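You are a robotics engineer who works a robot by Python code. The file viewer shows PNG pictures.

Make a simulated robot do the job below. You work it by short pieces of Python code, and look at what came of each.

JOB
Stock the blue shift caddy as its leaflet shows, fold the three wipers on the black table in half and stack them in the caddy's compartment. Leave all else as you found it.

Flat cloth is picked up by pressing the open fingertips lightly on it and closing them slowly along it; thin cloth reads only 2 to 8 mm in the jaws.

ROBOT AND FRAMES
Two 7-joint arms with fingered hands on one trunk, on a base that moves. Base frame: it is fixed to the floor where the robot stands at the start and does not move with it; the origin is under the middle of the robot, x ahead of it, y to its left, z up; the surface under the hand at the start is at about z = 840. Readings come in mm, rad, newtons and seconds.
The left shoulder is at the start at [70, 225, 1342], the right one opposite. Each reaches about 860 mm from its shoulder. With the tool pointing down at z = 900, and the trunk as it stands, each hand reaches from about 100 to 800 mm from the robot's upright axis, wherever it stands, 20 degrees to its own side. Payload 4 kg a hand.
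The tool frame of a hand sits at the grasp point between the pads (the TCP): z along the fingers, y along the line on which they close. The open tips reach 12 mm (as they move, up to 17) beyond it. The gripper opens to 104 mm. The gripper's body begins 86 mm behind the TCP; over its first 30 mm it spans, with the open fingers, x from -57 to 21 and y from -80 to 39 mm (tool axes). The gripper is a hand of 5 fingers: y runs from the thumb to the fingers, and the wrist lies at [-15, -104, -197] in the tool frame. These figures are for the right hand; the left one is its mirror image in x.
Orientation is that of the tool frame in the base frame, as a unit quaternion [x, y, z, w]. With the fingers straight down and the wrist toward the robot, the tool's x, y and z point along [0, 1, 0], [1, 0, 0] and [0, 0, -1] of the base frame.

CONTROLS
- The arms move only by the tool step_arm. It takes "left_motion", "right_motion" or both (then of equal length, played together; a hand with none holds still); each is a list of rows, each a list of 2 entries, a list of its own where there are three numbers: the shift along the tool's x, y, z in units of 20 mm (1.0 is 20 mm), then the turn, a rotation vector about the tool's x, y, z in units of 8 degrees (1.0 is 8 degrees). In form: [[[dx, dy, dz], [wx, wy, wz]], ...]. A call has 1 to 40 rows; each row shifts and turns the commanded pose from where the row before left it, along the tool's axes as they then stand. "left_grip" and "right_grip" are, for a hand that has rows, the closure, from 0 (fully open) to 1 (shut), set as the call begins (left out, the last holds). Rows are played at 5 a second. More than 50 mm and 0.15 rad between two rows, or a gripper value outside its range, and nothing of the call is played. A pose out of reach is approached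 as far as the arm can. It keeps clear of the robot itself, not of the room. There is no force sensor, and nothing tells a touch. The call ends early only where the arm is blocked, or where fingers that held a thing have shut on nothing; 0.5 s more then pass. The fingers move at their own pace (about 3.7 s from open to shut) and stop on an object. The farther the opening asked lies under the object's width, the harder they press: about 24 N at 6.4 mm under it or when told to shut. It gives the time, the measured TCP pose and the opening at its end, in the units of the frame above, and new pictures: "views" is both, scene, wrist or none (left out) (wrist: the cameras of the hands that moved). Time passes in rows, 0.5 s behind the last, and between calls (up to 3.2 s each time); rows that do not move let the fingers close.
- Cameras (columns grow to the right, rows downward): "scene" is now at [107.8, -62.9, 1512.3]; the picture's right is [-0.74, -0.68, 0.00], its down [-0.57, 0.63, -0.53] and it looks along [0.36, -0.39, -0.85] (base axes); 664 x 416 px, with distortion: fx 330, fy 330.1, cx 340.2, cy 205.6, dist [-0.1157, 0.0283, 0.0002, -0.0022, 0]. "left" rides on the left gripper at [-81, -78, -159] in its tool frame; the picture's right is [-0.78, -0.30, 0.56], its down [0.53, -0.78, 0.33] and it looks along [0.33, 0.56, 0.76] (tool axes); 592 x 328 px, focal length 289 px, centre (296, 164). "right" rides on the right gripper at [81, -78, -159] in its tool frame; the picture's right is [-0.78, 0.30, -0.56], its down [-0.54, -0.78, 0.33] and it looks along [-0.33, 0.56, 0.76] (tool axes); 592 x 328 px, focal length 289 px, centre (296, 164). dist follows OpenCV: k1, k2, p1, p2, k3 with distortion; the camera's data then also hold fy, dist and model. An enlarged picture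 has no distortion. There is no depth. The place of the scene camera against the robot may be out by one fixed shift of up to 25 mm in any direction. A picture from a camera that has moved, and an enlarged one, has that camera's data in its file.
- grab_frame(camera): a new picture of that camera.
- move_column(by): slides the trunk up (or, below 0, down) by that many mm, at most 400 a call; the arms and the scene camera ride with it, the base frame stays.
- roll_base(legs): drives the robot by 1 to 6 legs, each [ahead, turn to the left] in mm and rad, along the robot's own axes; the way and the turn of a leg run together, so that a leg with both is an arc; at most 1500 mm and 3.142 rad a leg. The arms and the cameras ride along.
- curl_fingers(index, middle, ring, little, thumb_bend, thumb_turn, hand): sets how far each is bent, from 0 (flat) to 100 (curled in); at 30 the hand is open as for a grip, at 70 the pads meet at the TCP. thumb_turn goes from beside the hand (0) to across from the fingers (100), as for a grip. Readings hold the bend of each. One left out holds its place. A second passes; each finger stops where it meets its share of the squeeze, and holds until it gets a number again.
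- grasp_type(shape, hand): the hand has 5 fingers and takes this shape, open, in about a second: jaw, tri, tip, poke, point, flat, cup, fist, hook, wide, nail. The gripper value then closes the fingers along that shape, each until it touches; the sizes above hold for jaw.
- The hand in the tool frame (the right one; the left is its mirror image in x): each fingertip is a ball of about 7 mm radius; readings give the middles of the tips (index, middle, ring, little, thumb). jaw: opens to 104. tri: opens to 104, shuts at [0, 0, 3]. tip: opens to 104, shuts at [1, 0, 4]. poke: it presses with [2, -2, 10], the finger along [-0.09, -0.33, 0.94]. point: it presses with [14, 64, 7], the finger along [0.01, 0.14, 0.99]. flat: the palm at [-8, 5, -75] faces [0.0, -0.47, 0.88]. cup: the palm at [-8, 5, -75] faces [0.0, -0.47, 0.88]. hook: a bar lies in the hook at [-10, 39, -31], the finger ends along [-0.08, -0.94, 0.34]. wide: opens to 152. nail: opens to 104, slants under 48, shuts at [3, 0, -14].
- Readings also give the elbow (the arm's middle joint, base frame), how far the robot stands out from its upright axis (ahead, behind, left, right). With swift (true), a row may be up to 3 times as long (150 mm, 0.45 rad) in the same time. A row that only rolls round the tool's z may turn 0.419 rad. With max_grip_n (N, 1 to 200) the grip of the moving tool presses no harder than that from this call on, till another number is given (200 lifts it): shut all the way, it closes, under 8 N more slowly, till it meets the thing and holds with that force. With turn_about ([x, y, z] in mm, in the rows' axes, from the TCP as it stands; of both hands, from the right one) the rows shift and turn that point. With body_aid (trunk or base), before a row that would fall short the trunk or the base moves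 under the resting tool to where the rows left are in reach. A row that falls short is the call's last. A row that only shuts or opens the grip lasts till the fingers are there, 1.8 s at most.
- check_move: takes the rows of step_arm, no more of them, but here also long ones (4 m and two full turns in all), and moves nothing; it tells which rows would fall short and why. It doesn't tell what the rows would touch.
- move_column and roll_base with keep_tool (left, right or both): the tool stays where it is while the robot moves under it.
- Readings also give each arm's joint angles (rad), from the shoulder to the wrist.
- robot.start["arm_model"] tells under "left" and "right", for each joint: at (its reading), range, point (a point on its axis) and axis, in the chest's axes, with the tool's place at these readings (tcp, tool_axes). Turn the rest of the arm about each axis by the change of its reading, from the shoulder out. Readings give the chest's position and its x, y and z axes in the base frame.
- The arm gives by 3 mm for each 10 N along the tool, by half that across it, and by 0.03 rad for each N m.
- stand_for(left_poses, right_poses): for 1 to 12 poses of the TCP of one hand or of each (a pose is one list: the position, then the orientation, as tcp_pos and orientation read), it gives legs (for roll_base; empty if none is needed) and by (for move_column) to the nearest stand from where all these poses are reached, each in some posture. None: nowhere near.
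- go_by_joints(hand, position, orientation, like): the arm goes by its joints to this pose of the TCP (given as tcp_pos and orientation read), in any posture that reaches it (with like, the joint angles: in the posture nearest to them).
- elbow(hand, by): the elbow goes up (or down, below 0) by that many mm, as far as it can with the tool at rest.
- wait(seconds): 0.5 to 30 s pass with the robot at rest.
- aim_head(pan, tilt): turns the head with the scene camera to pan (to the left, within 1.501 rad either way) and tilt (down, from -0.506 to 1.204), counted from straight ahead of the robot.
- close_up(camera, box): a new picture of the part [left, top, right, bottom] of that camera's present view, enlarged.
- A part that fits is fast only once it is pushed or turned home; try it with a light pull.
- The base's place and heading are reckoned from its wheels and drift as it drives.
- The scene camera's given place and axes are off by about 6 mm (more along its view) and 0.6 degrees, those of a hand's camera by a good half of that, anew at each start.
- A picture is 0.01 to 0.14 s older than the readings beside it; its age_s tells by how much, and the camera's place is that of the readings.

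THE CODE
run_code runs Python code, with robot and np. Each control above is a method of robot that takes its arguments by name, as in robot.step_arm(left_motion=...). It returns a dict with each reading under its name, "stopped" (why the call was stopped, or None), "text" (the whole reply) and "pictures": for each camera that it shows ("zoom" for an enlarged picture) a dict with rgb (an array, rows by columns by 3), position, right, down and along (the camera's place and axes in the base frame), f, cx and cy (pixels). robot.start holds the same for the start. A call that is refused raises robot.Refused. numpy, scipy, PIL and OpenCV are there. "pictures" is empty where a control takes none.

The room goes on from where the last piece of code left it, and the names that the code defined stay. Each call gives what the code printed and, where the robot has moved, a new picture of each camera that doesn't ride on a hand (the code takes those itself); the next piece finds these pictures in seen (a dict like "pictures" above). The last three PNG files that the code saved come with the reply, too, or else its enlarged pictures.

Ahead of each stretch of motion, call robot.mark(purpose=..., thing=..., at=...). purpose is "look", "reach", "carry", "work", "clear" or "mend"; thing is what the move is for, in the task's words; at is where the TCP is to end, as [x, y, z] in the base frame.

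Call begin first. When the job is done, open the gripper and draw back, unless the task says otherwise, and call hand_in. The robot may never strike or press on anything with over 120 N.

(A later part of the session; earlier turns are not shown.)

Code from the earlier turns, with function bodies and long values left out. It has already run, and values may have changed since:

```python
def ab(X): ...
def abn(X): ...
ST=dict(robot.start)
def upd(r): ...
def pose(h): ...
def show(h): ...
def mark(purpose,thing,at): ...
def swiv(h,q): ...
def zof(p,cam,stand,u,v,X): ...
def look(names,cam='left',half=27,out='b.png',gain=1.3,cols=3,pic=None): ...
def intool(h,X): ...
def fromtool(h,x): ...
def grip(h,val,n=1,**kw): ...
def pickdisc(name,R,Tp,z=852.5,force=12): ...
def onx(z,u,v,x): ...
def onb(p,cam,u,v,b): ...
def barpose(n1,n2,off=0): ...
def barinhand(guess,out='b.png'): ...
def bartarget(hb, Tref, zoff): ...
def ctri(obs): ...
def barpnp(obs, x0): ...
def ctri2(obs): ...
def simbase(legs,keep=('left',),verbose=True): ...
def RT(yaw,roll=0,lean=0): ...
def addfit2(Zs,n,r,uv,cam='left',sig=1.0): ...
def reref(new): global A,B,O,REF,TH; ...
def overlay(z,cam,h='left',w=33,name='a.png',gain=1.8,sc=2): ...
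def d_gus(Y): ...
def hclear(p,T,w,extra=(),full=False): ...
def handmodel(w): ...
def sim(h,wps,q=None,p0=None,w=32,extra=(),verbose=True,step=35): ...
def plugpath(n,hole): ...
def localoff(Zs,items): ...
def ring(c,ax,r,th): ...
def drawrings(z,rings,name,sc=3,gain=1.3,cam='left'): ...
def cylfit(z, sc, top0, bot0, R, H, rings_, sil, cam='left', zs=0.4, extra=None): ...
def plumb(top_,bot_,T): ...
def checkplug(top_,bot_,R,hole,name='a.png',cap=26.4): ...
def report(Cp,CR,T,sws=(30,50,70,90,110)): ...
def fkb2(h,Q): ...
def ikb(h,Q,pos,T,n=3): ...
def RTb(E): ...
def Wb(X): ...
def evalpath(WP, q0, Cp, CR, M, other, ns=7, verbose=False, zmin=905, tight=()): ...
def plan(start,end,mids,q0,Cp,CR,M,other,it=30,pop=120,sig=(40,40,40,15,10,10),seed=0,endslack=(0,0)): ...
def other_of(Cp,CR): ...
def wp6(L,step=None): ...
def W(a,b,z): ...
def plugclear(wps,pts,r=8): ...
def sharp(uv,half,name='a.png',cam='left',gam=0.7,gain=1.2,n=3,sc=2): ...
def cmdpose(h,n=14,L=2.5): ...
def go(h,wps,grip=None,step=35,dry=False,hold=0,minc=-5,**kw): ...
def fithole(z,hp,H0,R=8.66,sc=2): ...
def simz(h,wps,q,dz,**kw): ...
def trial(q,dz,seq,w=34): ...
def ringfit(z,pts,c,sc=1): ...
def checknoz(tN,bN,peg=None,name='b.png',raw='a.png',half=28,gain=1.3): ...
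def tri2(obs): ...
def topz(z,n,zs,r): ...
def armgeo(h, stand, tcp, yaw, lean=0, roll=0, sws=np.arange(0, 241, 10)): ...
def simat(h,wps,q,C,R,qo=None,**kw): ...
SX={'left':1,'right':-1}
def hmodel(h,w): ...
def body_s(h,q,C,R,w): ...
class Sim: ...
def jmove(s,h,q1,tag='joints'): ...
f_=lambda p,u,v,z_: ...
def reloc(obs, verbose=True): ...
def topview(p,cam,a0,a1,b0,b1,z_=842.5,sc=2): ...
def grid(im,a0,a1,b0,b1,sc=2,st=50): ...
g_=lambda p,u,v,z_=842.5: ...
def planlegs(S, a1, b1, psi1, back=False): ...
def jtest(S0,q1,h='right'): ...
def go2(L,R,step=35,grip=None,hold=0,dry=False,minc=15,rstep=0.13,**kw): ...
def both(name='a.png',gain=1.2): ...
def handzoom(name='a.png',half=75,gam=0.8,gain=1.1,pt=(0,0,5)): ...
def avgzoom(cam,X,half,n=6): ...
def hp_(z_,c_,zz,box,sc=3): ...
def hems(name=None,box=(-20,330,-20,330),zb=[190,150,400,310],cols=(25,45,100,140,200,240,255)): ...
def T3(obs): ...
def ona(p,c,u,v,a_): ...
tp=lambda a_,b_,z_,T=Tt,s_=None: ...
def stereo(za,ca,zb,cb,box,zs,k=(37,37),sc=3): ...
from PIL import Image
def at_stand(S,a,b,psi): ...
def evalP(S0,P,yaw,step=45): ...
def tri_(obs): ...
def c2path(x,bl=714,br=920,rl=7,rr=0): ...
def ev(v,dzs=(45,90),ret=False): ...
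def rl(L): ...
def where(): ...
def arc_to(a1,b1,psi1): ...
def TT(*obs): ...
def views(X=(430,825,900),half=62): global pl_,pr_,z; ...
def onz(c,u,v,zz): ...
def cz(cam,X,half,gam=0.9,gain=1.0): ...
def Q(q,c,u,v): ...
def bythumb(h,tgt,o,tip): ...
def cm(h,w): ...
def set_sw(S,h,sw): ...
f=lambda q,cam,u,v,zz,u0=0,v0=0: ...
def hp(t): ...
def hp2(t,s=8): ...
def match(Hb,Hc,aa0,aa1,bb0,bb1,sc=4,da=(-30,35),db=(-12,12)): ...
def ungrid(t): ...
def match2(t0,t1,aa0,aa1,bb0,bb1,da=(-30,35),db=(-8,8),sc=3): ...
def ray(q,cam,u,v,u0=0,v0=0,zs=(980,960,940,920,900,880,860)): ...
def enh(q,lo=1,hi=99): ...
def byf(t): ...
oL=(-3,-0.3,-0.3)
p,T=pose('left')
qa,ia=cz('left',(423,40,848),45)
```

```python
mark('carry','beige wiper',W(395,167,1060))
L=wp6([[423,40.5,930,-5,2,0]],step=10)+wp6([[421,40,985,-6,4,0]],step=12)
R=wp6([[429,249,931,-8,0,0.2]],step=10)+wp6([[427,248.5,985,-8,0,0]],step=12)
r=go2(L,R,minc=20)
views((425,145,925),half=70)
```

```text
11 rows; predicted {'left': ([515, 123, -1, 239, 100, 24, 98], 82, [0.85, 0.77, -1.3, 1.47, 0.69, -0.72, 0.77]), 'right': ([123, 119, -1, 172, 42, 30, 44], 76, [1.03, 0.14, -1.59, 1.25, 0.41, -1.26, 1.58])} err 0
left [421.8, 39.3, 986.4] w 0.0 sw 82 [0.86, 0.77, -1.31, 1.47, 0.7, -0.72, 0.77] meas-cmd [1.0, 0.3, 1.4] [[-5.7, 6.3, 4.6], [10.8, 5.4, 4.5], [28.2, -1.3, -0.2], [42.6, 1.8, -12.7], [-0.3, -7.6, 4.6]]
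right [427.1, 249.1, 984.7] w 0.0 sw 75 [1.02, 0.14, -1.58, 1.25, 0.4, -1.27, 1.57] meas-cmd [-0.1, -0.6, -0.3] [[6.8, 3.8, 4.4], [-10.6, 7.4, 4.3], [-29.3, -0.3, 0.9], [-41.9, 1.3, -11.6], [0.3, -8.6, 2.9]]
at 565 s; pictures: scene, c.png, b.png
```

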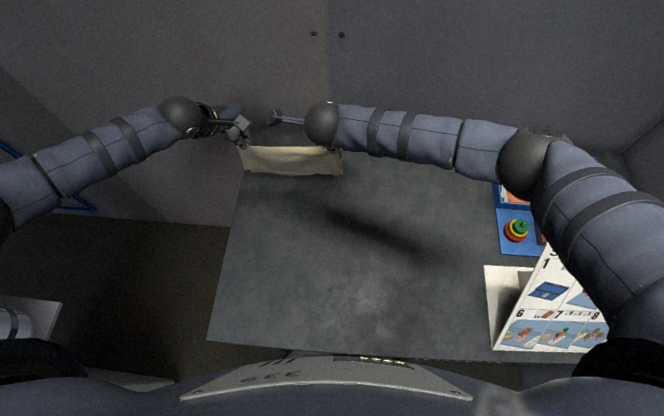

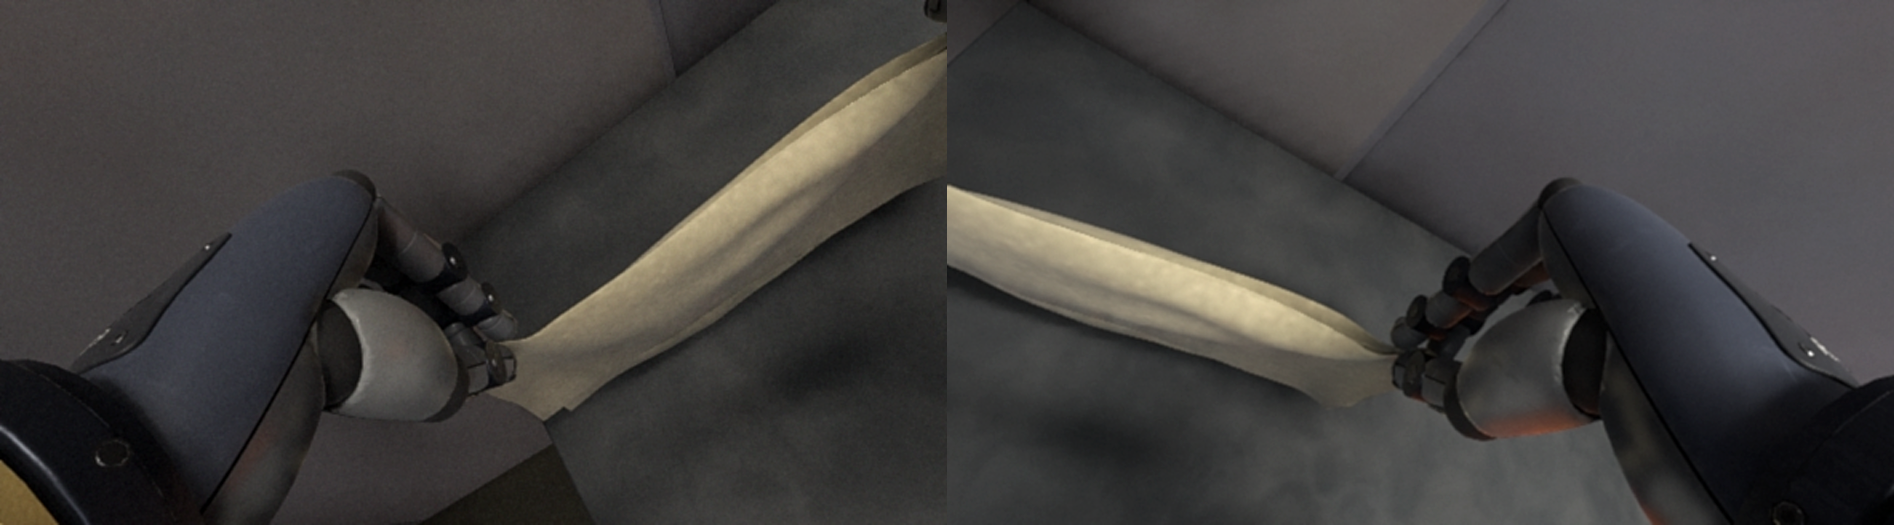

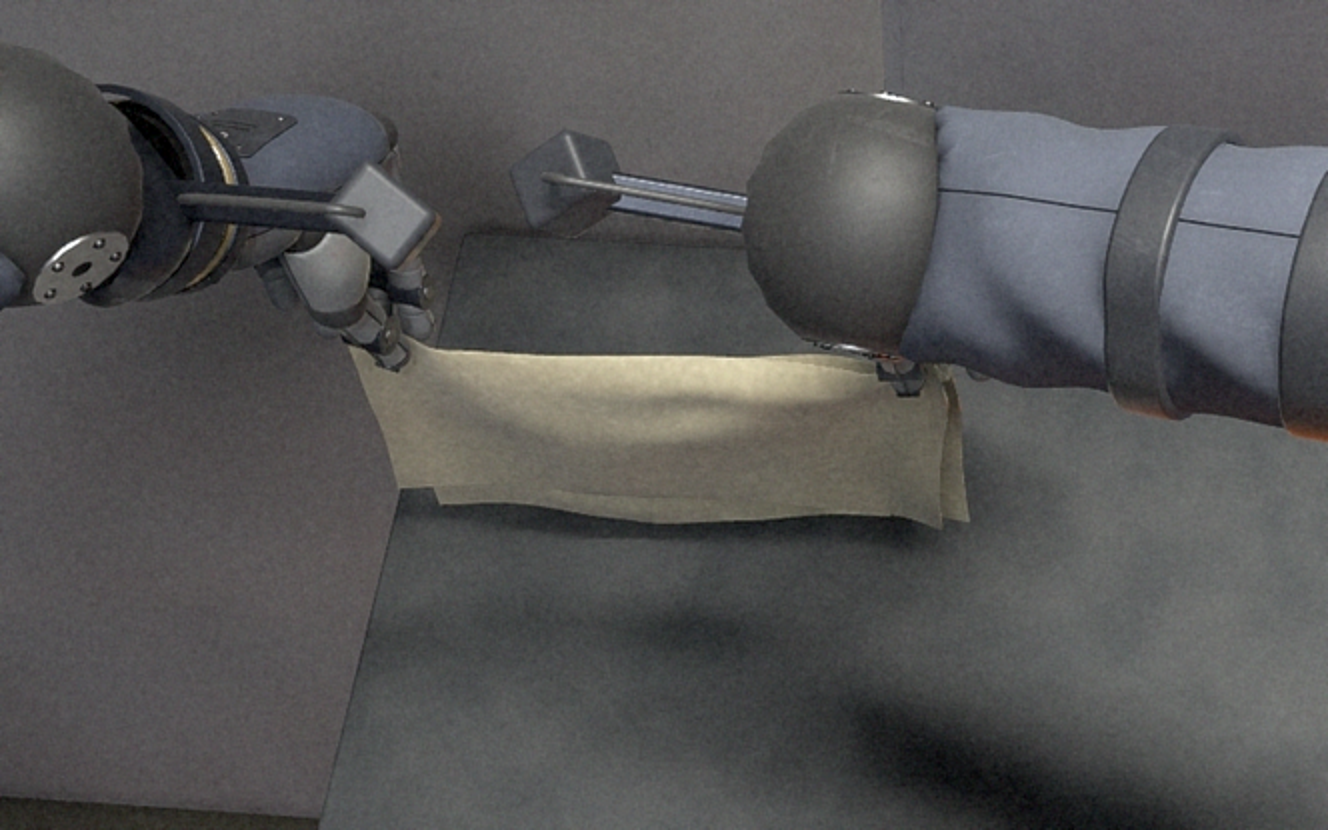

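```python
print('L near',TT(('s',399,489),('l',545,421)))
print('L far',TT(('s',440,505),('l',571,410)))
print('R near',onz('s',941,529,866),onz('s',941,529,875),'R far',onz('s',970,522,862),onz('s',970,522,870))
Lc=wp6([[385,10,1025,-1,4,0],[334,-32,1060,6,4,0]]); Rc=wp6([[415,216,1025,-2,0,0],[395,167,1060,4,0,0]])
S=Sim(); S.arms(Lc,Rc)
S.base([[-316,np.radians(68)],[0,np.radians(-85)],[235,0]])
```

```text
L near ([414.5, 14.1, 877.6], [0.3, 0.3])
L far ([415.8, 28.6, 863.8], [0.2, 0.2])
R near [417.8, 259.2, 866.0] [412.2, 259.6, 875.0] R far [425.0, 272.0, 862.0] [420.0, 272.2, 870.0]
arms0 | stand [-159.0, 300.0, 1438.0] 4 err 0
    l [385, 10, 1025] y-1 leaf/wall/oth/body/lim/sv/q6 [531, 134, 10, 275, 81, 29, 87] sw 84 [0.84, 0.94, -1.26, 1.7, 0.65, -0.83, 0.91]
    r [415, 216, 1025] y-2 leaf/wall/oth/body/lim/sv/q6 [132, 124, 10, 203, 52, 41, 39] sw 75 [1.08, 0.12, -1.57, 1.33, 0.45, -1.31, 1.5]
arms1 | stand [-159.0, 300.0, 1438.0] 4 err 0
    l [334, -32, 1060] y6 leaf/wall/oth/body/lim/sv/q6 [552, 175, 12, 277, 58, 32, 80] sw 89 [0.79, 1.15, -1.21, 1.93, 0.62, -0.9, 1.08]
    r [395, 167, 1060] y4 leaf/wall/oth/body/lim/sv/q6 [154, 137, 12, 205, 44, 42, 35] sw 74 [1.13, 0.04, -1.56, 1.35, 0.49, -1.35, 1.44]
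leg | stand [-394.0, 483.0, 1438.0] 72 err 0
    l [-516, -98, 1060] y74 leaf/wall/oth/body/lim/sv/q6 [593, 251, 15, 277, 58, 33, 80] sw 89 [0.79, 1.15, -1.21, 1.93, 0.62, -0.9, 1.08]
    r [-309, -80, 1060] y72 leaf/wall/oth/body/lim/sv/q6 [187, 176, 15, 205, 44, 42, 35] sw 74 [1.13, 0.04, -1.56, 1.35, 0.49, -1.35, 1.44]
leg | stand [-394.0, 483.0, 1438.0] -13 err 0
    l [175, 310, 1060] y-11 leaf/wall/oth/body/lim/sv/q6 [283, 371, 15, 277, 58, 33, 80] sw 89 [0.79, 1.15, -1.21, 1.93, 0.62, -0.9, 1.08]
    r [175, 519, 1060] y-13 leaf/wall/oth/body/lim/sv/q6 [56, 283, 15, 205, 44, 42, 35] sw 74 [1.13, 0.04, -1.56, 1.35, 0.49, -1.35, 1.44]
leg | stand [-165.0, 536.0, 1438.0] -13 err 0
    l [404, 363, 1060] y-11 leaf/wall/oth/body/lim/sv/q6 [245, 142, 15, 277, 58, 33, 80] sw 89 [0.79, 1.15, -1.21, 1.93, 0.62, -0.9, 1.08]
    r [404, 571, 1060] y-13 leaf/wall/oth/body/lim/sv/q6 [62, 146, 15, 205, 44, 42, 35] sw 74 [1.13, 0.04, -1.56, 1.35, 0.49, -1.35, 1.44]
at 565 s; pictures: none, as the robot has not moved
```

```python
r=go2(Lc,Rc,minc=20,step=16)
mark('carry','beige wiper',W(510,930,990))
r=upd(robot.roll_base(legs=[[-318,float(np.radians(68))],[0,float(np.radians(-83))]]))
print(r.get('stopped')); where()
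Zs=look(['tBL','tFL','cBL','cBR','cML','cMR','lfTL'],cam='scene',half=20,cols=3)
```

```text
9 rows; predicted {'left': ([531, 134, 10, 275, 58, 29, 80], 89, [0.79, 1.15, -1.21, 1.93, 0.62, -0.9, 1.08]), 'right': ([132, 124, 10, 203, 44, 41, 35], 74, [1.13, 0.04, -1.56, 1.35, 0.49, -1.35, 1.44])} err 0
left [335.2, -32.1, 1061.0] w 0.0 sw 89 [0.8, 1.15, -1.22, 1.93, 0.62, -0.89, 1.08] meas-cmd [1.2, -0.3, 1.0] [[-5.7, 6.3, 4.6], [10.8, 5.4, 4.5], [28.2, -1.3, -0.2], [42.6, 1.8, -12.7], [-0.3, -7.6, 4.6]]
right [396.0, 167.9, 1059.6] w 0.0 sw 74 [1.12, 0.04, -1.55, 1.35, 0.48, -1.35, 1.44] meas-cmd [0.7, -1.2, -0.4] [[6.8, 3.8, 4.4], [-10.6, 7.4, 4.3], [-29.3, -0.3, 0.9], [-41.9, 1.3, -11.6], [0.3, -8.6, 2.9]]
None
stand [-397.1  482.8 1438.2] -13.6
at 576 s; pictures: scene, b.png
```

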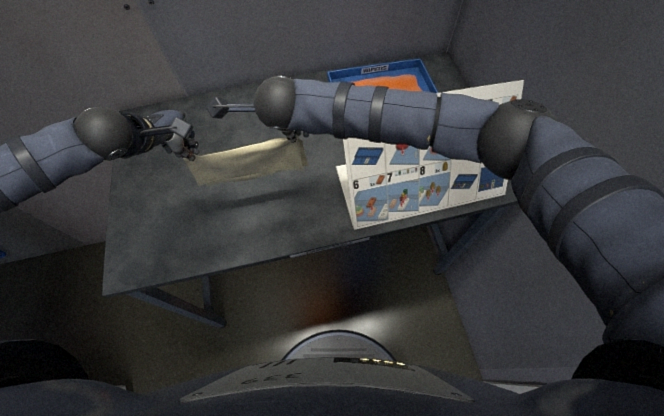

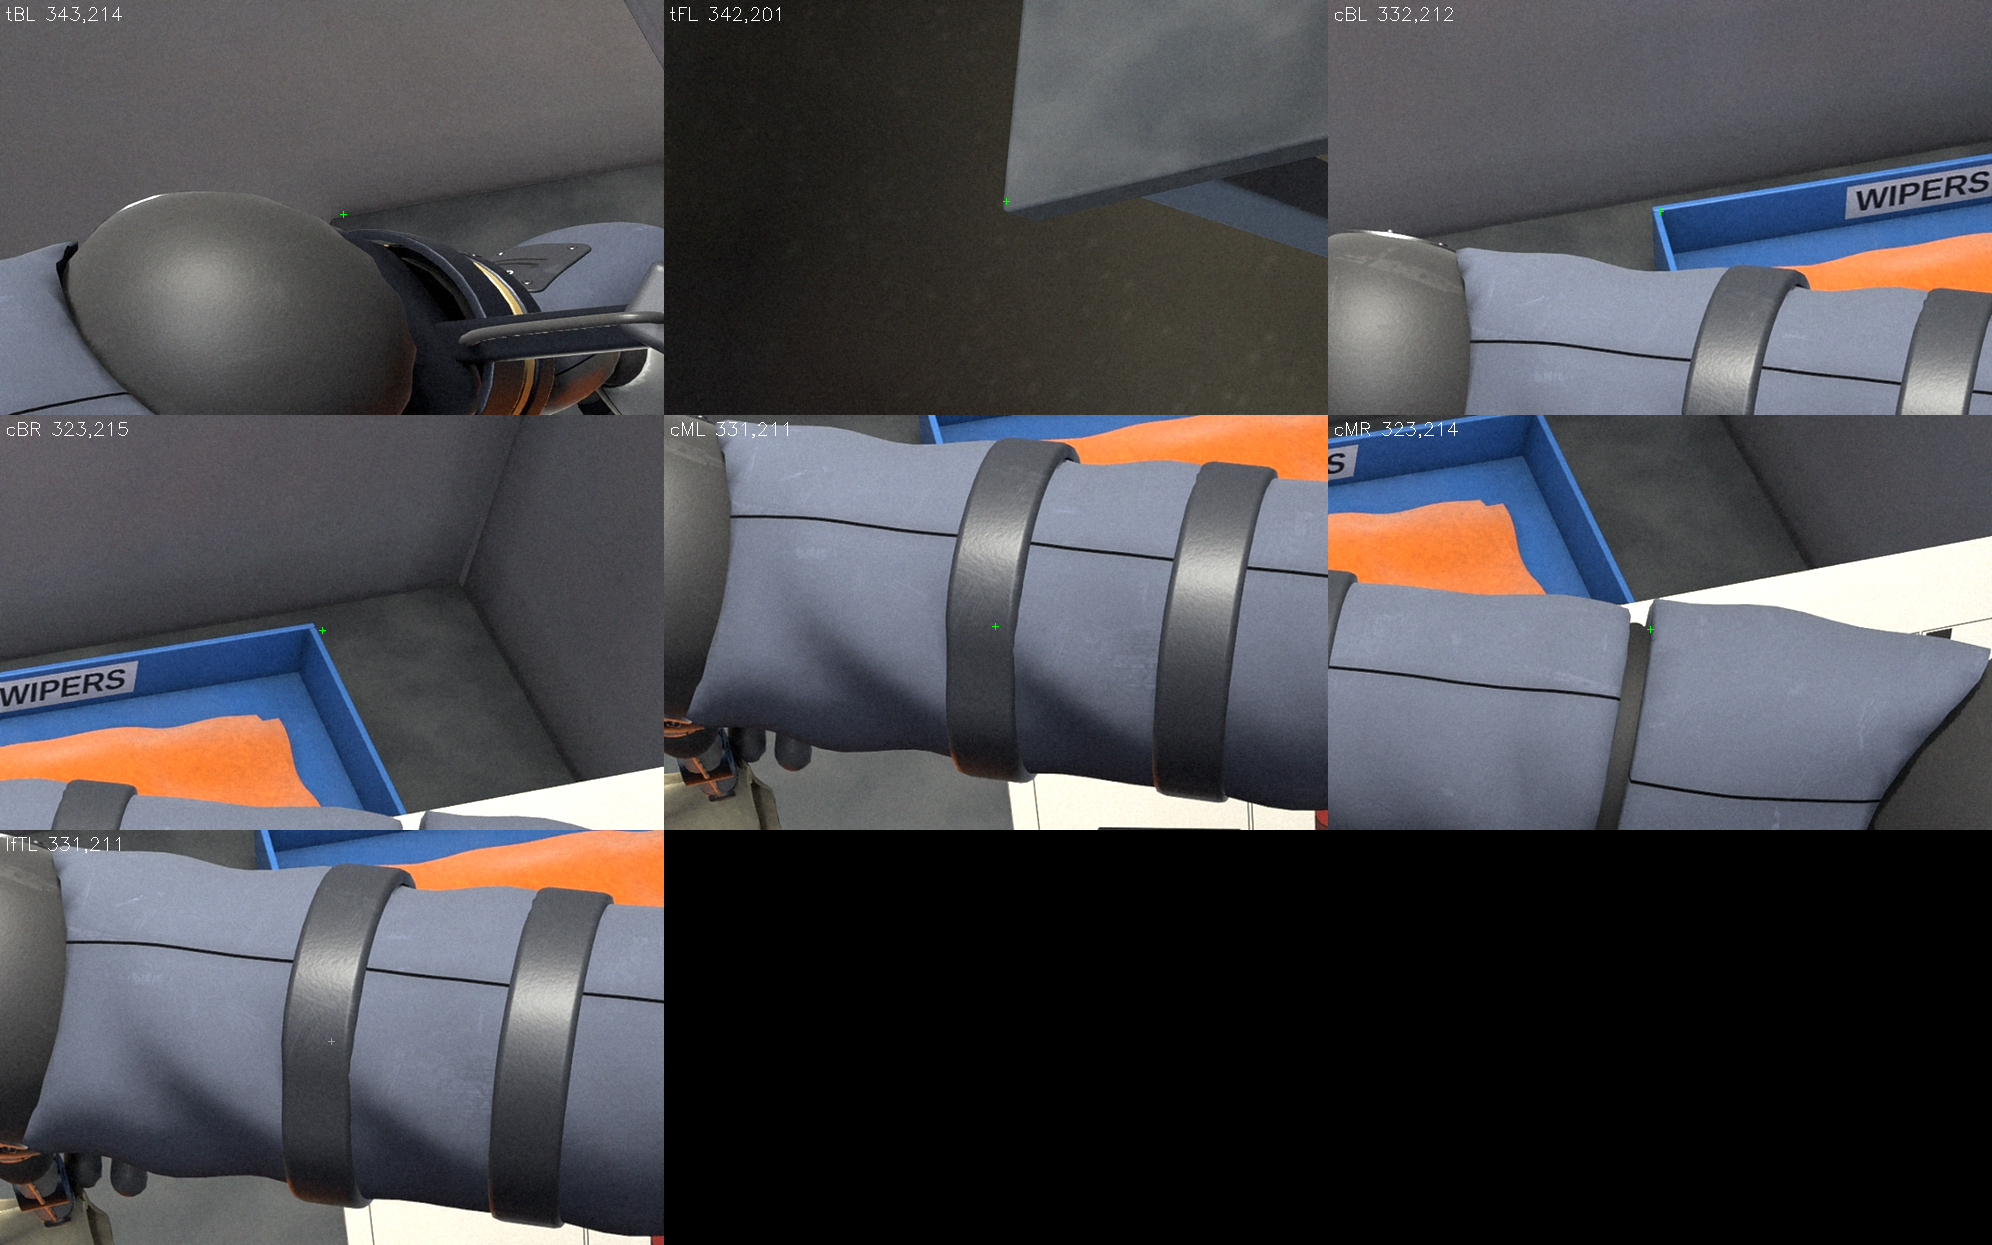

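```python
rl([('tFL',1005,207),('cBL',1654,208),('cBR',314,624)])
w,psi=where()
x=arc_to(-165,541,-13)
S=Sim(); S.base([[238,0]])
```

```text
reloc [-1.6, 3.1, -7.7] res mm [1.0, -0.6, -1.0, 0.8, -0.1, 0.8]
stand [-398.6  479.4 1438.2] -14.0
stand [-398.6  479.4 1438.2] -14.0
[ -0.  241.6   0.1]
leg | stand [-168.0, 537.0, 1438.0] -14 err 0
    l [405, 375, 1061] y-12 leaf/wall/oth/body/lim/sv/q6 [239, 141, 17, 278, 58, 32, 82] sw 89 [0.79, 1.15, -1.22, 1.93, 0.62, -0.88, 1.08]
    r [401, 584, 1060] y-14 leaf/wall/oth/body/lim/sv/q6 [53, 149, 17, 204, 44, 42, 35] sw 73 [1.12, 0.04, -1.55, 1.35, 0.48, -1.35, 1.43]
at 576 s; pictures: none, as the robot has not moved
```

```python
r=upd(robot.roll_base(legs=[[240,0.01]]))
print(r.get('stopped')); where()
Zs=look(['cBL','cBR','cML','cMR','lfTL','tFL'],cam='scene',half=20,cols=3)
```

```text
None
stand [-167.1  537.7 1438.2] -13.3
at 580 s; pictures: scene, b.png
```

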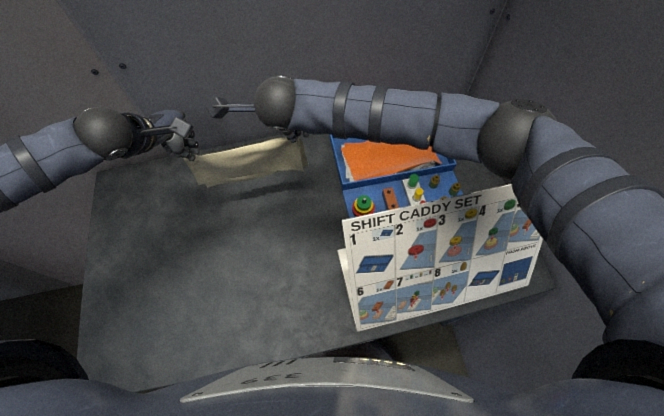

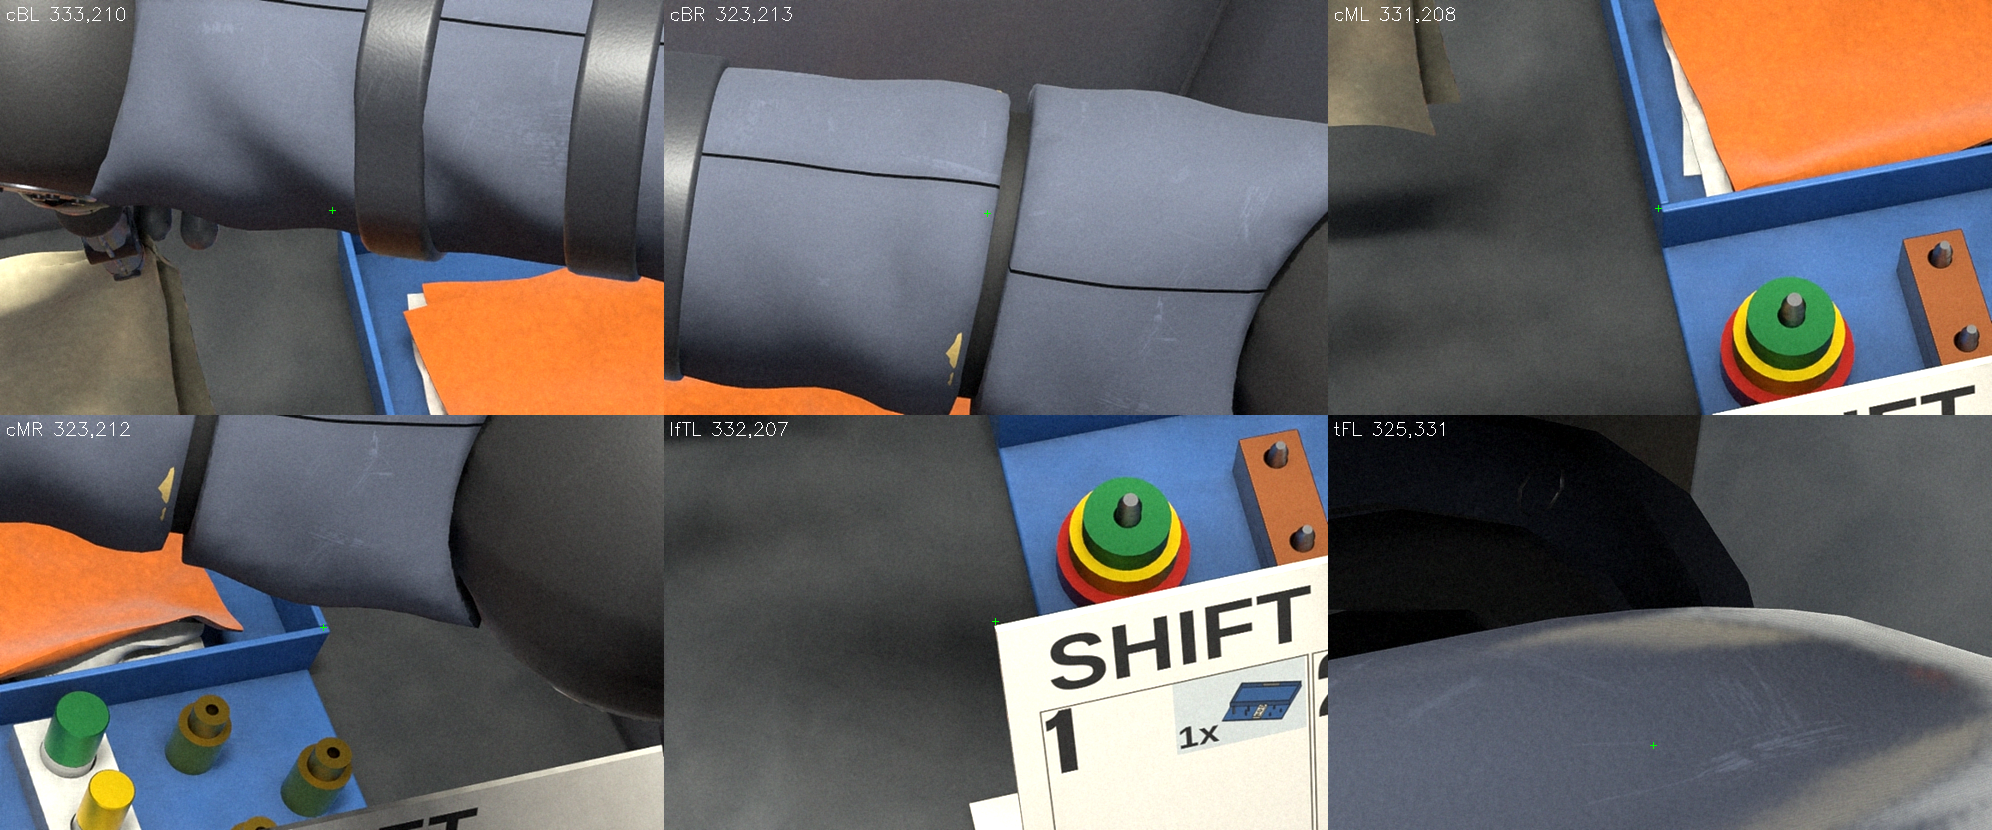

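```python
rl([('cML',1662,208),('cMR',328,631),('lfTL',995,624)]); where()
CMD={h:cmdpose(h,n=20,L=2.0) for h in SX}
r=go2(wp6([[420,521,1050,-19,4,1]]),wp6([[420,730,1050,-23,0,1]]),minc=25,step=22)
show('right')
for dz in (120,140,160):
    S=Sim(); S.v=False; S.elbow('right',dz); print(dz,swiv('right',S.q['right']))
```

```text
reloc [-0.9, -2.9, 6.9] res mm [0.1, 0.3, -0.2, 0.1, 0.1, -0.4]
stand [-167.6  540.1 1438.2] -12.9
cmd-meas [-0.49, -0.25, -0.22] [-0.0, 0.4, -0.21] res 0.45 20
cmd-meas [0.04, 0.31, 0.14] [-0.05, 0.31, 0.03] res 0.51 20
8 rows; predicted {'left': ([175, 124, 19, 249, 60, 33, 66], 75, [0.89, 0.74, -1.26, 1.75, 0.53, -1.04, 1.04]), 'right': ([122, 132, 19, 207, 48, 43, 35], 78, [1.11, 0.34, -1.51, 1.44, 0.49, -1.28, 1.44])} err 0
left [420.9, 520.5, 1050.3] w 0.0 sw 74 [0.88, 0.73, -1.25, 1.75, 0.52, -1.04, 1.04] meas-cmd [1.0, 0.2, 0.3] [[-5.7, 6.3, 4.6], [10.8, 5.4, 4.5], [28.2, -1.3, -0.2], [42.6, 1.8, -12.7], [-0.3, -7.6, 4.6]]
right [418.7, 730.2, 1049.9] w 0.0 sw 77 [1.1, 0.34, -1.49, 1.44, 0.47, -1.29, 1.43] meas-cmd [-1.3, 0.2, -0.1] [[6.7, 2.6, 3.5], [-11.4, 6.2, 3.1], [-29.3, -0.3, 0.9], [-41.9, 1.3, -11.6], [-1.1, -9.1, 3.3]]
right abz [ 418.7  730.2 1049.9] yaw -23.1 tilt 1.0 w 0.0 q [1.1, 0.34, -1.49, 1.44, 0.47, -1.29, 1.43] ((115, 'fore'), (126, 'upper'), array([ 105.,  928., 1295.])) chest z 1438.4
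120 115
140 121
160 130
at 583 s; pictures: scene
```

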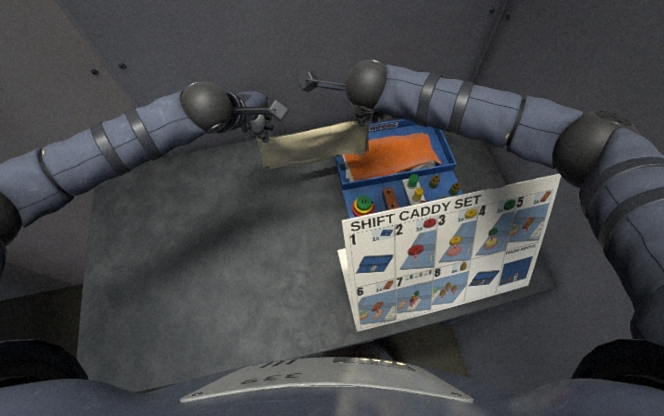

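```python
r=upd(robot.elbow(hand='right',by=142)); show('right'); print(swiv('right',np.array(ST['right_joint angles'])))
CMD={h:cmdpose(h,n=20,L=2.0) for h in SX}
views((415,625,985),half=68)
```

```text
right abz [ 419.6  729.7 1049.8] yaw -23.1 tilt 1.1 w 0.0 q [1.6, 0.18, -2.26, 1.44, 0.87, -0.94, 1.91] ((152, 'fore'), (127, 'fing'), array([ 159.,  891., 1437.])) chest z 1438.0
123
cmd-meas [-0.25, -0.64, 0.05] [0.04, 0.07, -0.58] res 0.45 20
cmd-meas [-0.1, -0.55, -0.16] [-0.06, 0.13, 0.04] res 0.59 20
at 585 s; pictures: scene, c.png, b.png
```

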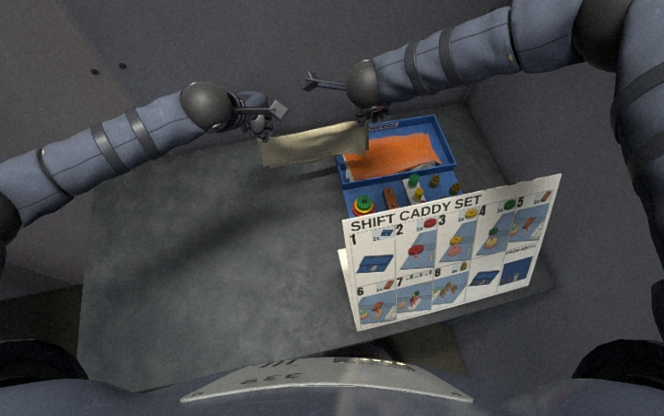

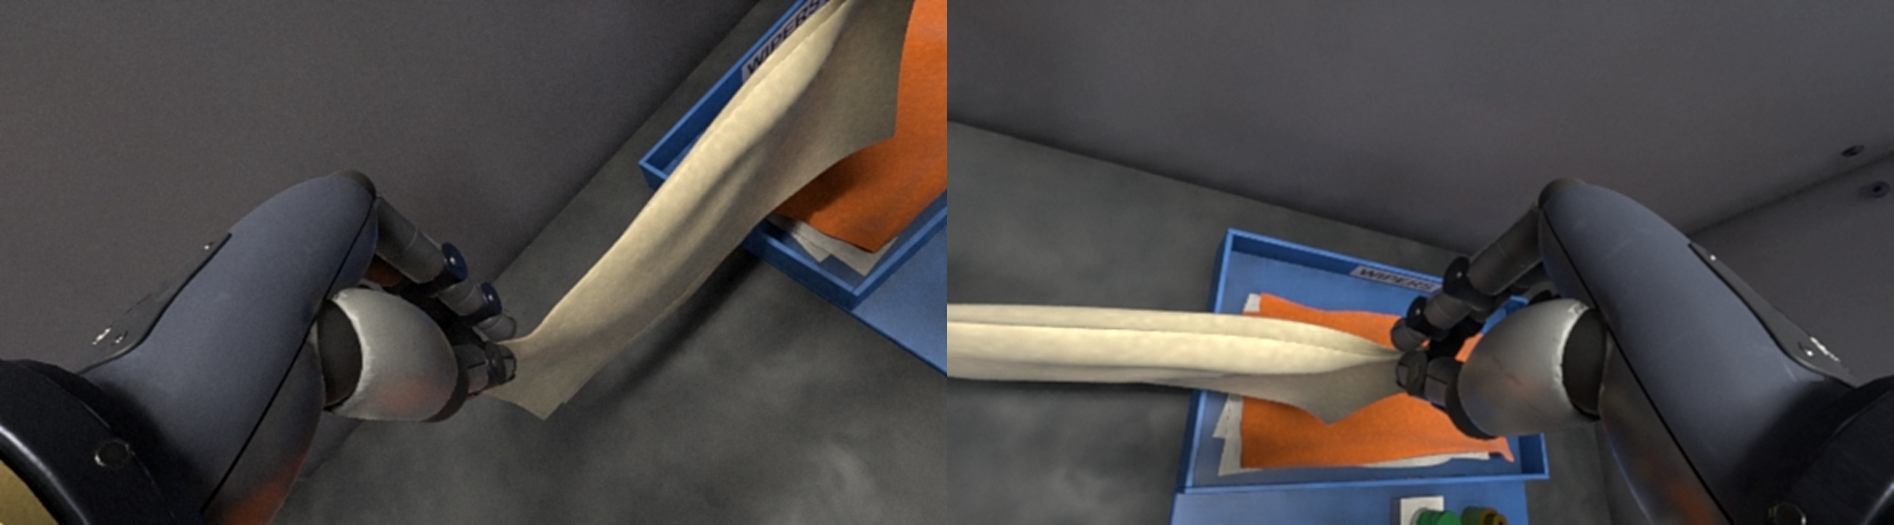

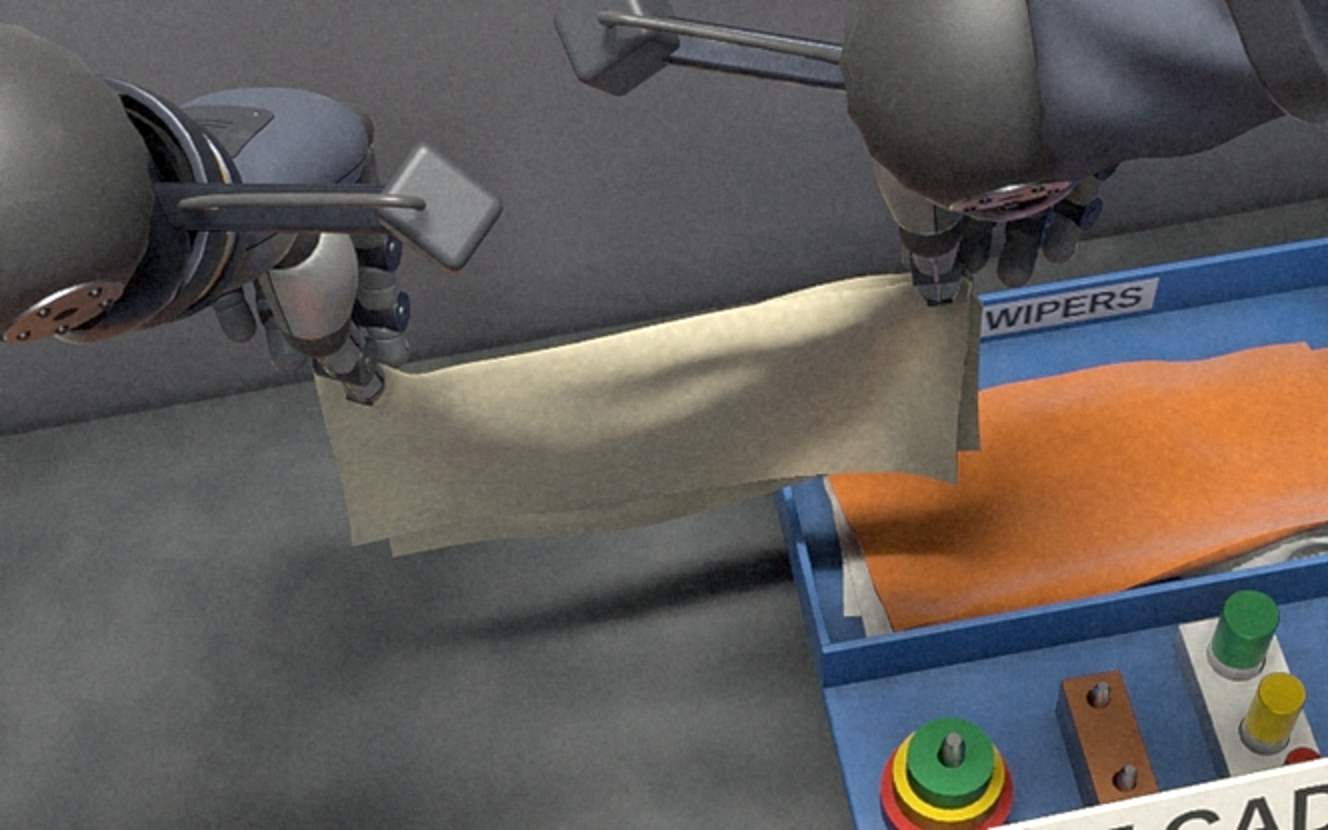

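```python
print('L near',TT(('s',353,546),('l',545,419)))
print('L far',TT(('s',392,557),('l',568,403)))
print('R near',TT(('s',957,485),('l',894,136),('r',1331,424)))
print('R far',[onz('s',980,450,zz) for zz in (920,930,940)])
print('hem mid',[onz('s',620,530,zz) for zz in (915,925,935)])
print('orange left fold end',TT(('l',877,252),('r',1241,468)),'far corner',onz('r',1260,292,856))
print('orange right tip',onz('r',1511,461,862),onz('r',1511,461,870))
for h in SX: print(ab(pose(h)[0]))
```

```text
L near ([428.0, 492.4, 927.5], [0.6, 0.6])
L far ([431.3, 506.3, 909.7], [1.5, 1.5])
R near ([399.1, 741.0, 933.7], [1.9, 0.7, 1.4])
R far [[422.3, 756.9, 920.0], [415.4, 754.2, 930.0], [408.4, 751.4, 940.0]]
hem mid [[420.0, 600.3, 915.0], [413.2, 599.9, 925.0], [406.3, 599.5, 935.0]]
orange left fold end ([376.8, 710.1, 866.8], [0.6, 0.6]) far corner [503.2, 713.0, 856.0]
orange right tip [373.3, 956.6, 862.0] [373.4, 948.9, 870.0]
[ 420.9  520.2 1049.8]
[ 419.6  729.7 1049.8]
at 585 s; pictures: none, as the robot has not moved
```

```python
for yaw,lean,a_ in [(-27,8,514),(-20,8,514),(-16,10,516),(-12,12,518)]:
    S=Sim(); S.v=False
    S.arms(wp6([[465,642,1040,-21,4,4],[500,714,1025,-22,4,7],[513,722,994,-22,4,8]]),wp6([[464,851,1040,(yaw-23)/2,0,4],[500,923,1022,yaw,0,lean-1],[a_,931,992,yaw,0,lean]]))
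    print(yaw,lean,[ (x[0][:3].round().tolist(),x[1][:3].round().tolist(),round(x[2])) for x in S.log[-3:]],np.round(S.q['right'],2))
```

```text
-27 8 [([172.0, 81.0, 35.0], [159.0, 92.0, 35.0], 0), ([171.0, 48.0, 41.0], [160.0, 59.0, 41.0], 0), ([155.0, 35.0, 46.0], [137.0, 45.0, 46.0], 0)] [ 1.4  0.2 -2.3  0.7  1.  -0.5  1.6]
-20 8 [([172.0, 81.0, 35.0], [159.0, 91.0, 35.0], 0), ([171.0, 48.0, 38.0], [159.0, 56.0, 38.0], 0), ([155.0, 35.0, 40.0], [137.0, 43.0, 40.0], 0)] [ 1.4  0.3 -2.4  0.7  1.  -0.4  1.5]
-16 10 [([172.0, 81.0, 35.0], [159.0, 90.0, 35.0], 0), ([171.0, 48.0, 36.0], [152.0, 56.0, 36.0], 0), ([155.0, 35.0, 37.0], [132.0, 41.0, 37.0], 0)] [ 1.4  0.3 -2.4  0.8  0.8 -0.3  1.6]
-12 12 [([172.0, 81.0, 34.0], [159.0, 90.0, 34.0], 0), ([171.0, 48.0, 34.0], [144.0, 57.0, 34.0], 0), ([155.0, 35.0, 36.0], [125.0, 39.0, 36.0], 0)] [ 1.4  0.3 -2.4  0.8  0.7 -0.2  1.6]
at 585 s; pictures: none, as the robot has not moved
```

```python
L=wp6([[465,642,1040,-19,4,4],[500,714,1025,-20,4,7],[513,722,996,-20,4,8]],step=20)
R=wp6([[464,851,1040,-20,0,4],[501,923,1022,-17,0,8],[514,931,994,-17,0,9]],step=20)
r=go2(L,R,minc=20)
views((480,825,920),half=66)
```

```text
14 rows; predicted {'left': ([153, 36, 33, 201, 42, 23, 65], 64, [0.99, 0.02, -1.31, 0.77, 0.38, -0.71, 0.99]), 'right': ([135, 43, 33, 254, 18, 10, 80], 135, [1.39, 0.28, -2.39, 0.77, 0.92, -0.32, 1.52])} err 0
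left [514.3, 722.2, 996.4] w 0.0 sw 64 [1.0, 0.02, -1.31, 0.77, 0.37, -0.71, 1.01] meas-cmd [1.1, -0.6, 0.4] [[-5.7, 6.3, 4.6], [10.8, 5.4, 4.5], [28.2, -1.3, -0.2], [42.6, 1.8, -12.7], [-0.3, -7.6, 4.6]]
right [513.7, 931.7, 993.9] w 0.0 sw 120 [1.31, 0.34, -2.13, 0.78, 0.82, -0.39, 1.38] meas-cmd [-0.5, -0.5, -0.1] [[6.7, 2.6, 3.5], [-11.4, 6.2, 3.1], [-29.3, -0.3, 0.9], [-41.9, 1.3, -11.6], [-0.3, -8.2, 3.5]]
at 589 s; pictures: scene, c.png, b.png
```

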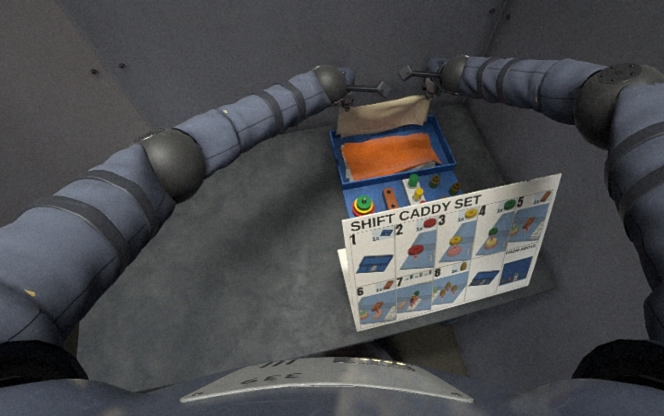

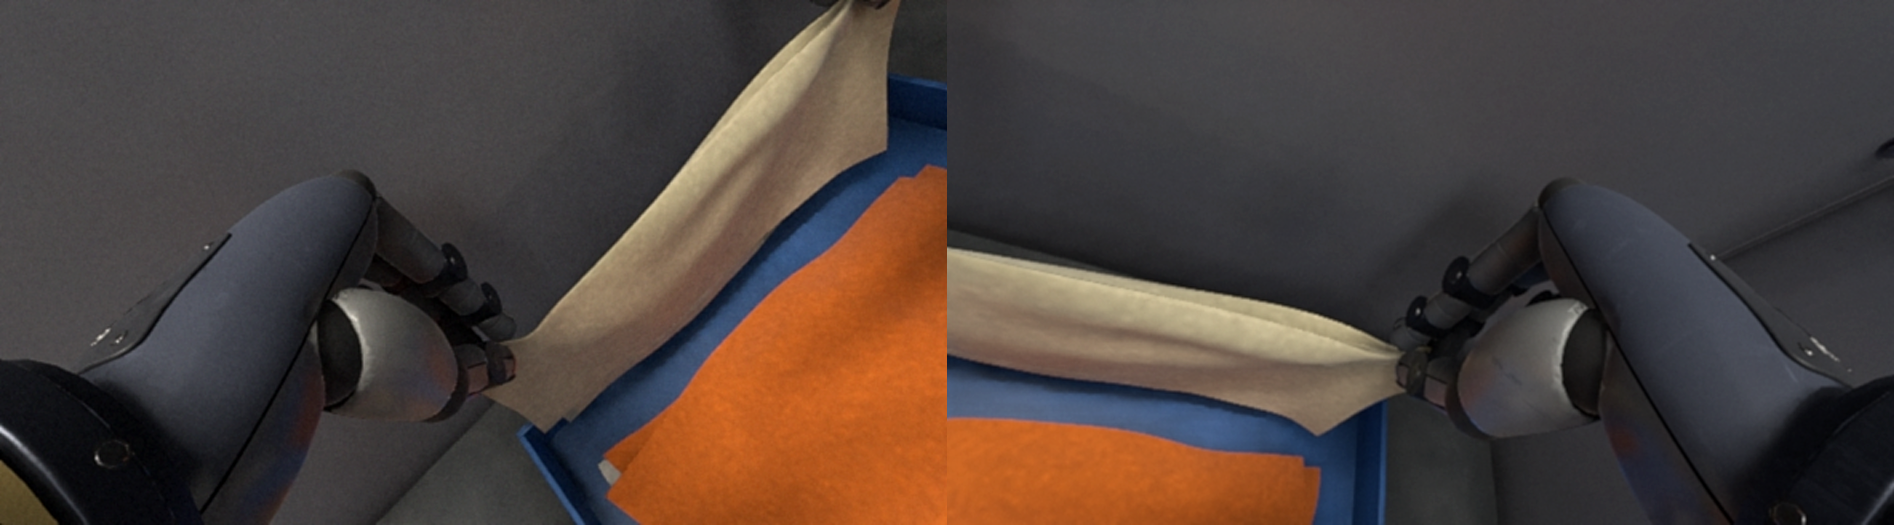

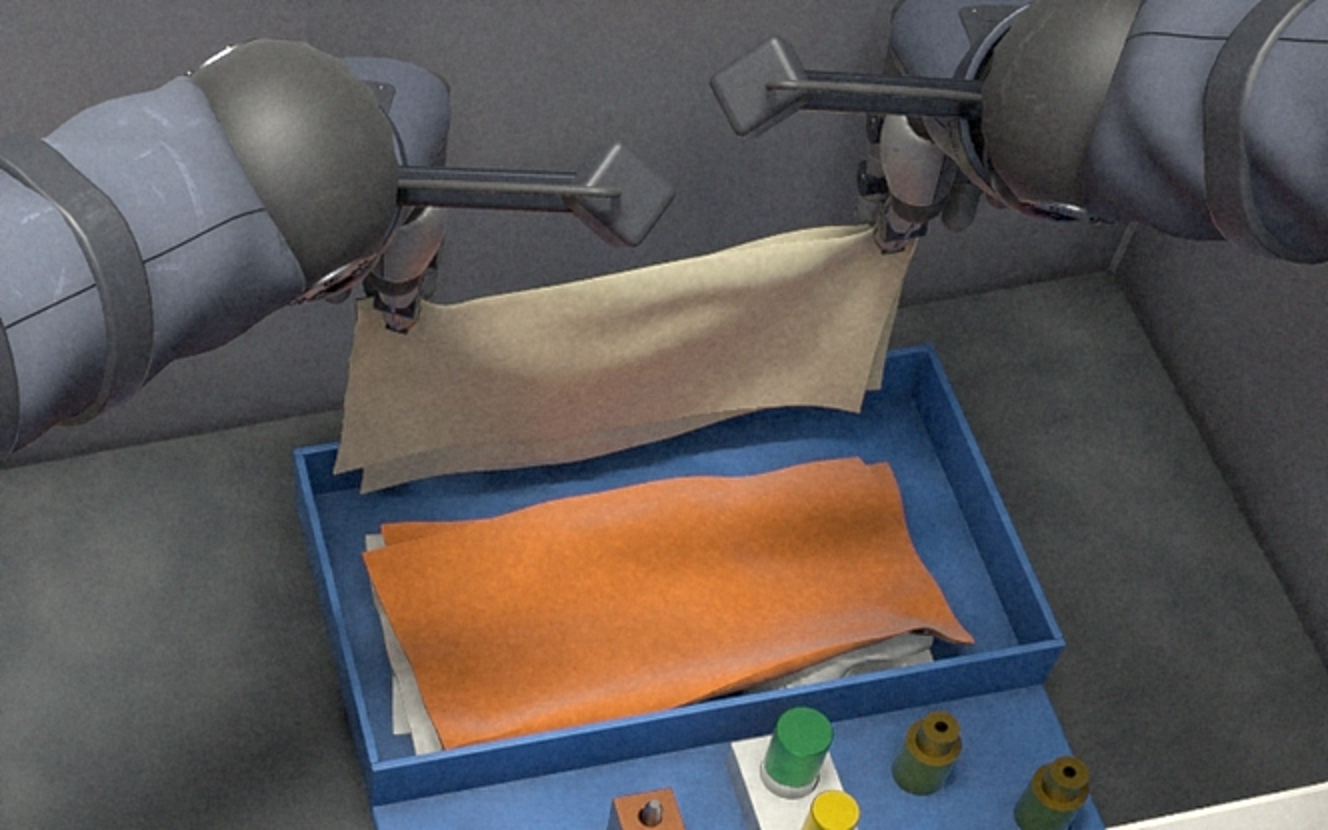

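```python
print('L near',TT(('s',333,474),('l',545,432)),[onz('s',333,474,zz) for zz in (880,887)])
print('L far',TT(('s',361,493),('l',573,421)),[onz('s',361,493,zz) for zz in (866,873)])
print('R near',TT(('s',859,413),('l',886,151),('r',1318,436)))
print('R far',[onz('s',881,390,zz) for zz in (868,875)])
print('hem mid',[onz('s',570,462,zz) for zz in (858,866)])
```

```text
L near ([530.9, 693.5, 869.6], [1.8, 1.8]) [[520.7, 692.7, 880.0], [515.2, 691.5, 887.0]]
L far ([534.0, 708.0, 847.0], [1.2, 1.2]) [[518.1, 705.3, 866.0], [512.6, 704.0, 873.0]]
R near ([503.9, 943.0, 875.7], [0.7, 0.1, 0.7])
R far [[520.7, 961.2, 868.0], [515.3, 957.4, 875.0]]
hem mid [[519.9, 807.5, 858.0], [513.8, 805.0, 866.0]]
at 589 s; pictures: none, as the robot has not moved
```

```python
mark('carry','beige wiper',W(388,931,883))
L=wp6([[510,722,975,-20,4,8],[500,722,961,-20,4,7],[487,722,952,-20,4,6],[464,722,936,-20,4,4]],step=8)
R=wp6([[510,931,974,-17,0,9],[497,931,965,-17,0,8],[482,931,958,-17,0,6],[460,931,943,-17,1,4]],step=8)
r=go2(L,R,minc=20)
views((480,825,890),half=56)
```

```text
13 rows; predicted {'left': ([109, 37, 30, 179, 38, 21, 99], 63, [0.9, -0.0, -1.34, 0.77, 0.33, -0.71, 1.06]), 'right': ([85, 45, 30, 263, 42, 11, 127], 121, [1.26, 0.4, -2.14, 0.89, 0.76, -0.43, 1.43])} err 0
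left [465.2, 721.6, 935.9] w 0.0 sw 61 [0.89, -0.01, -1.32, 0.77, 0.3, -0.72, 1.06] meas-cmd [1.3, -0.0, -0.1] [[-5.7, 6.3, 4.6], [10.8, 5.4, 4.5], [28.2, -1.3, -0.2], [42.6, 1.8, -12.7], [-0.3, -7.6, 4.6]]
right [459.2, 931.4, 942.8] w 0.0 sw 119 [1.25, 0.41, -2.11, 0.89, 0.74, -0.44, 1.42] meas-cmd [-0.9, -0.1, -0.2] [[6.7, 2.6, 3.5], [-11.4, 6.2, 3.1], [-29.3, -0.3, 0.9], [-41.9, 1.3, -11.6], [-0.3, -8.2, 3.5]]
at 592 s; pictures: scene, c.png, b.png
```

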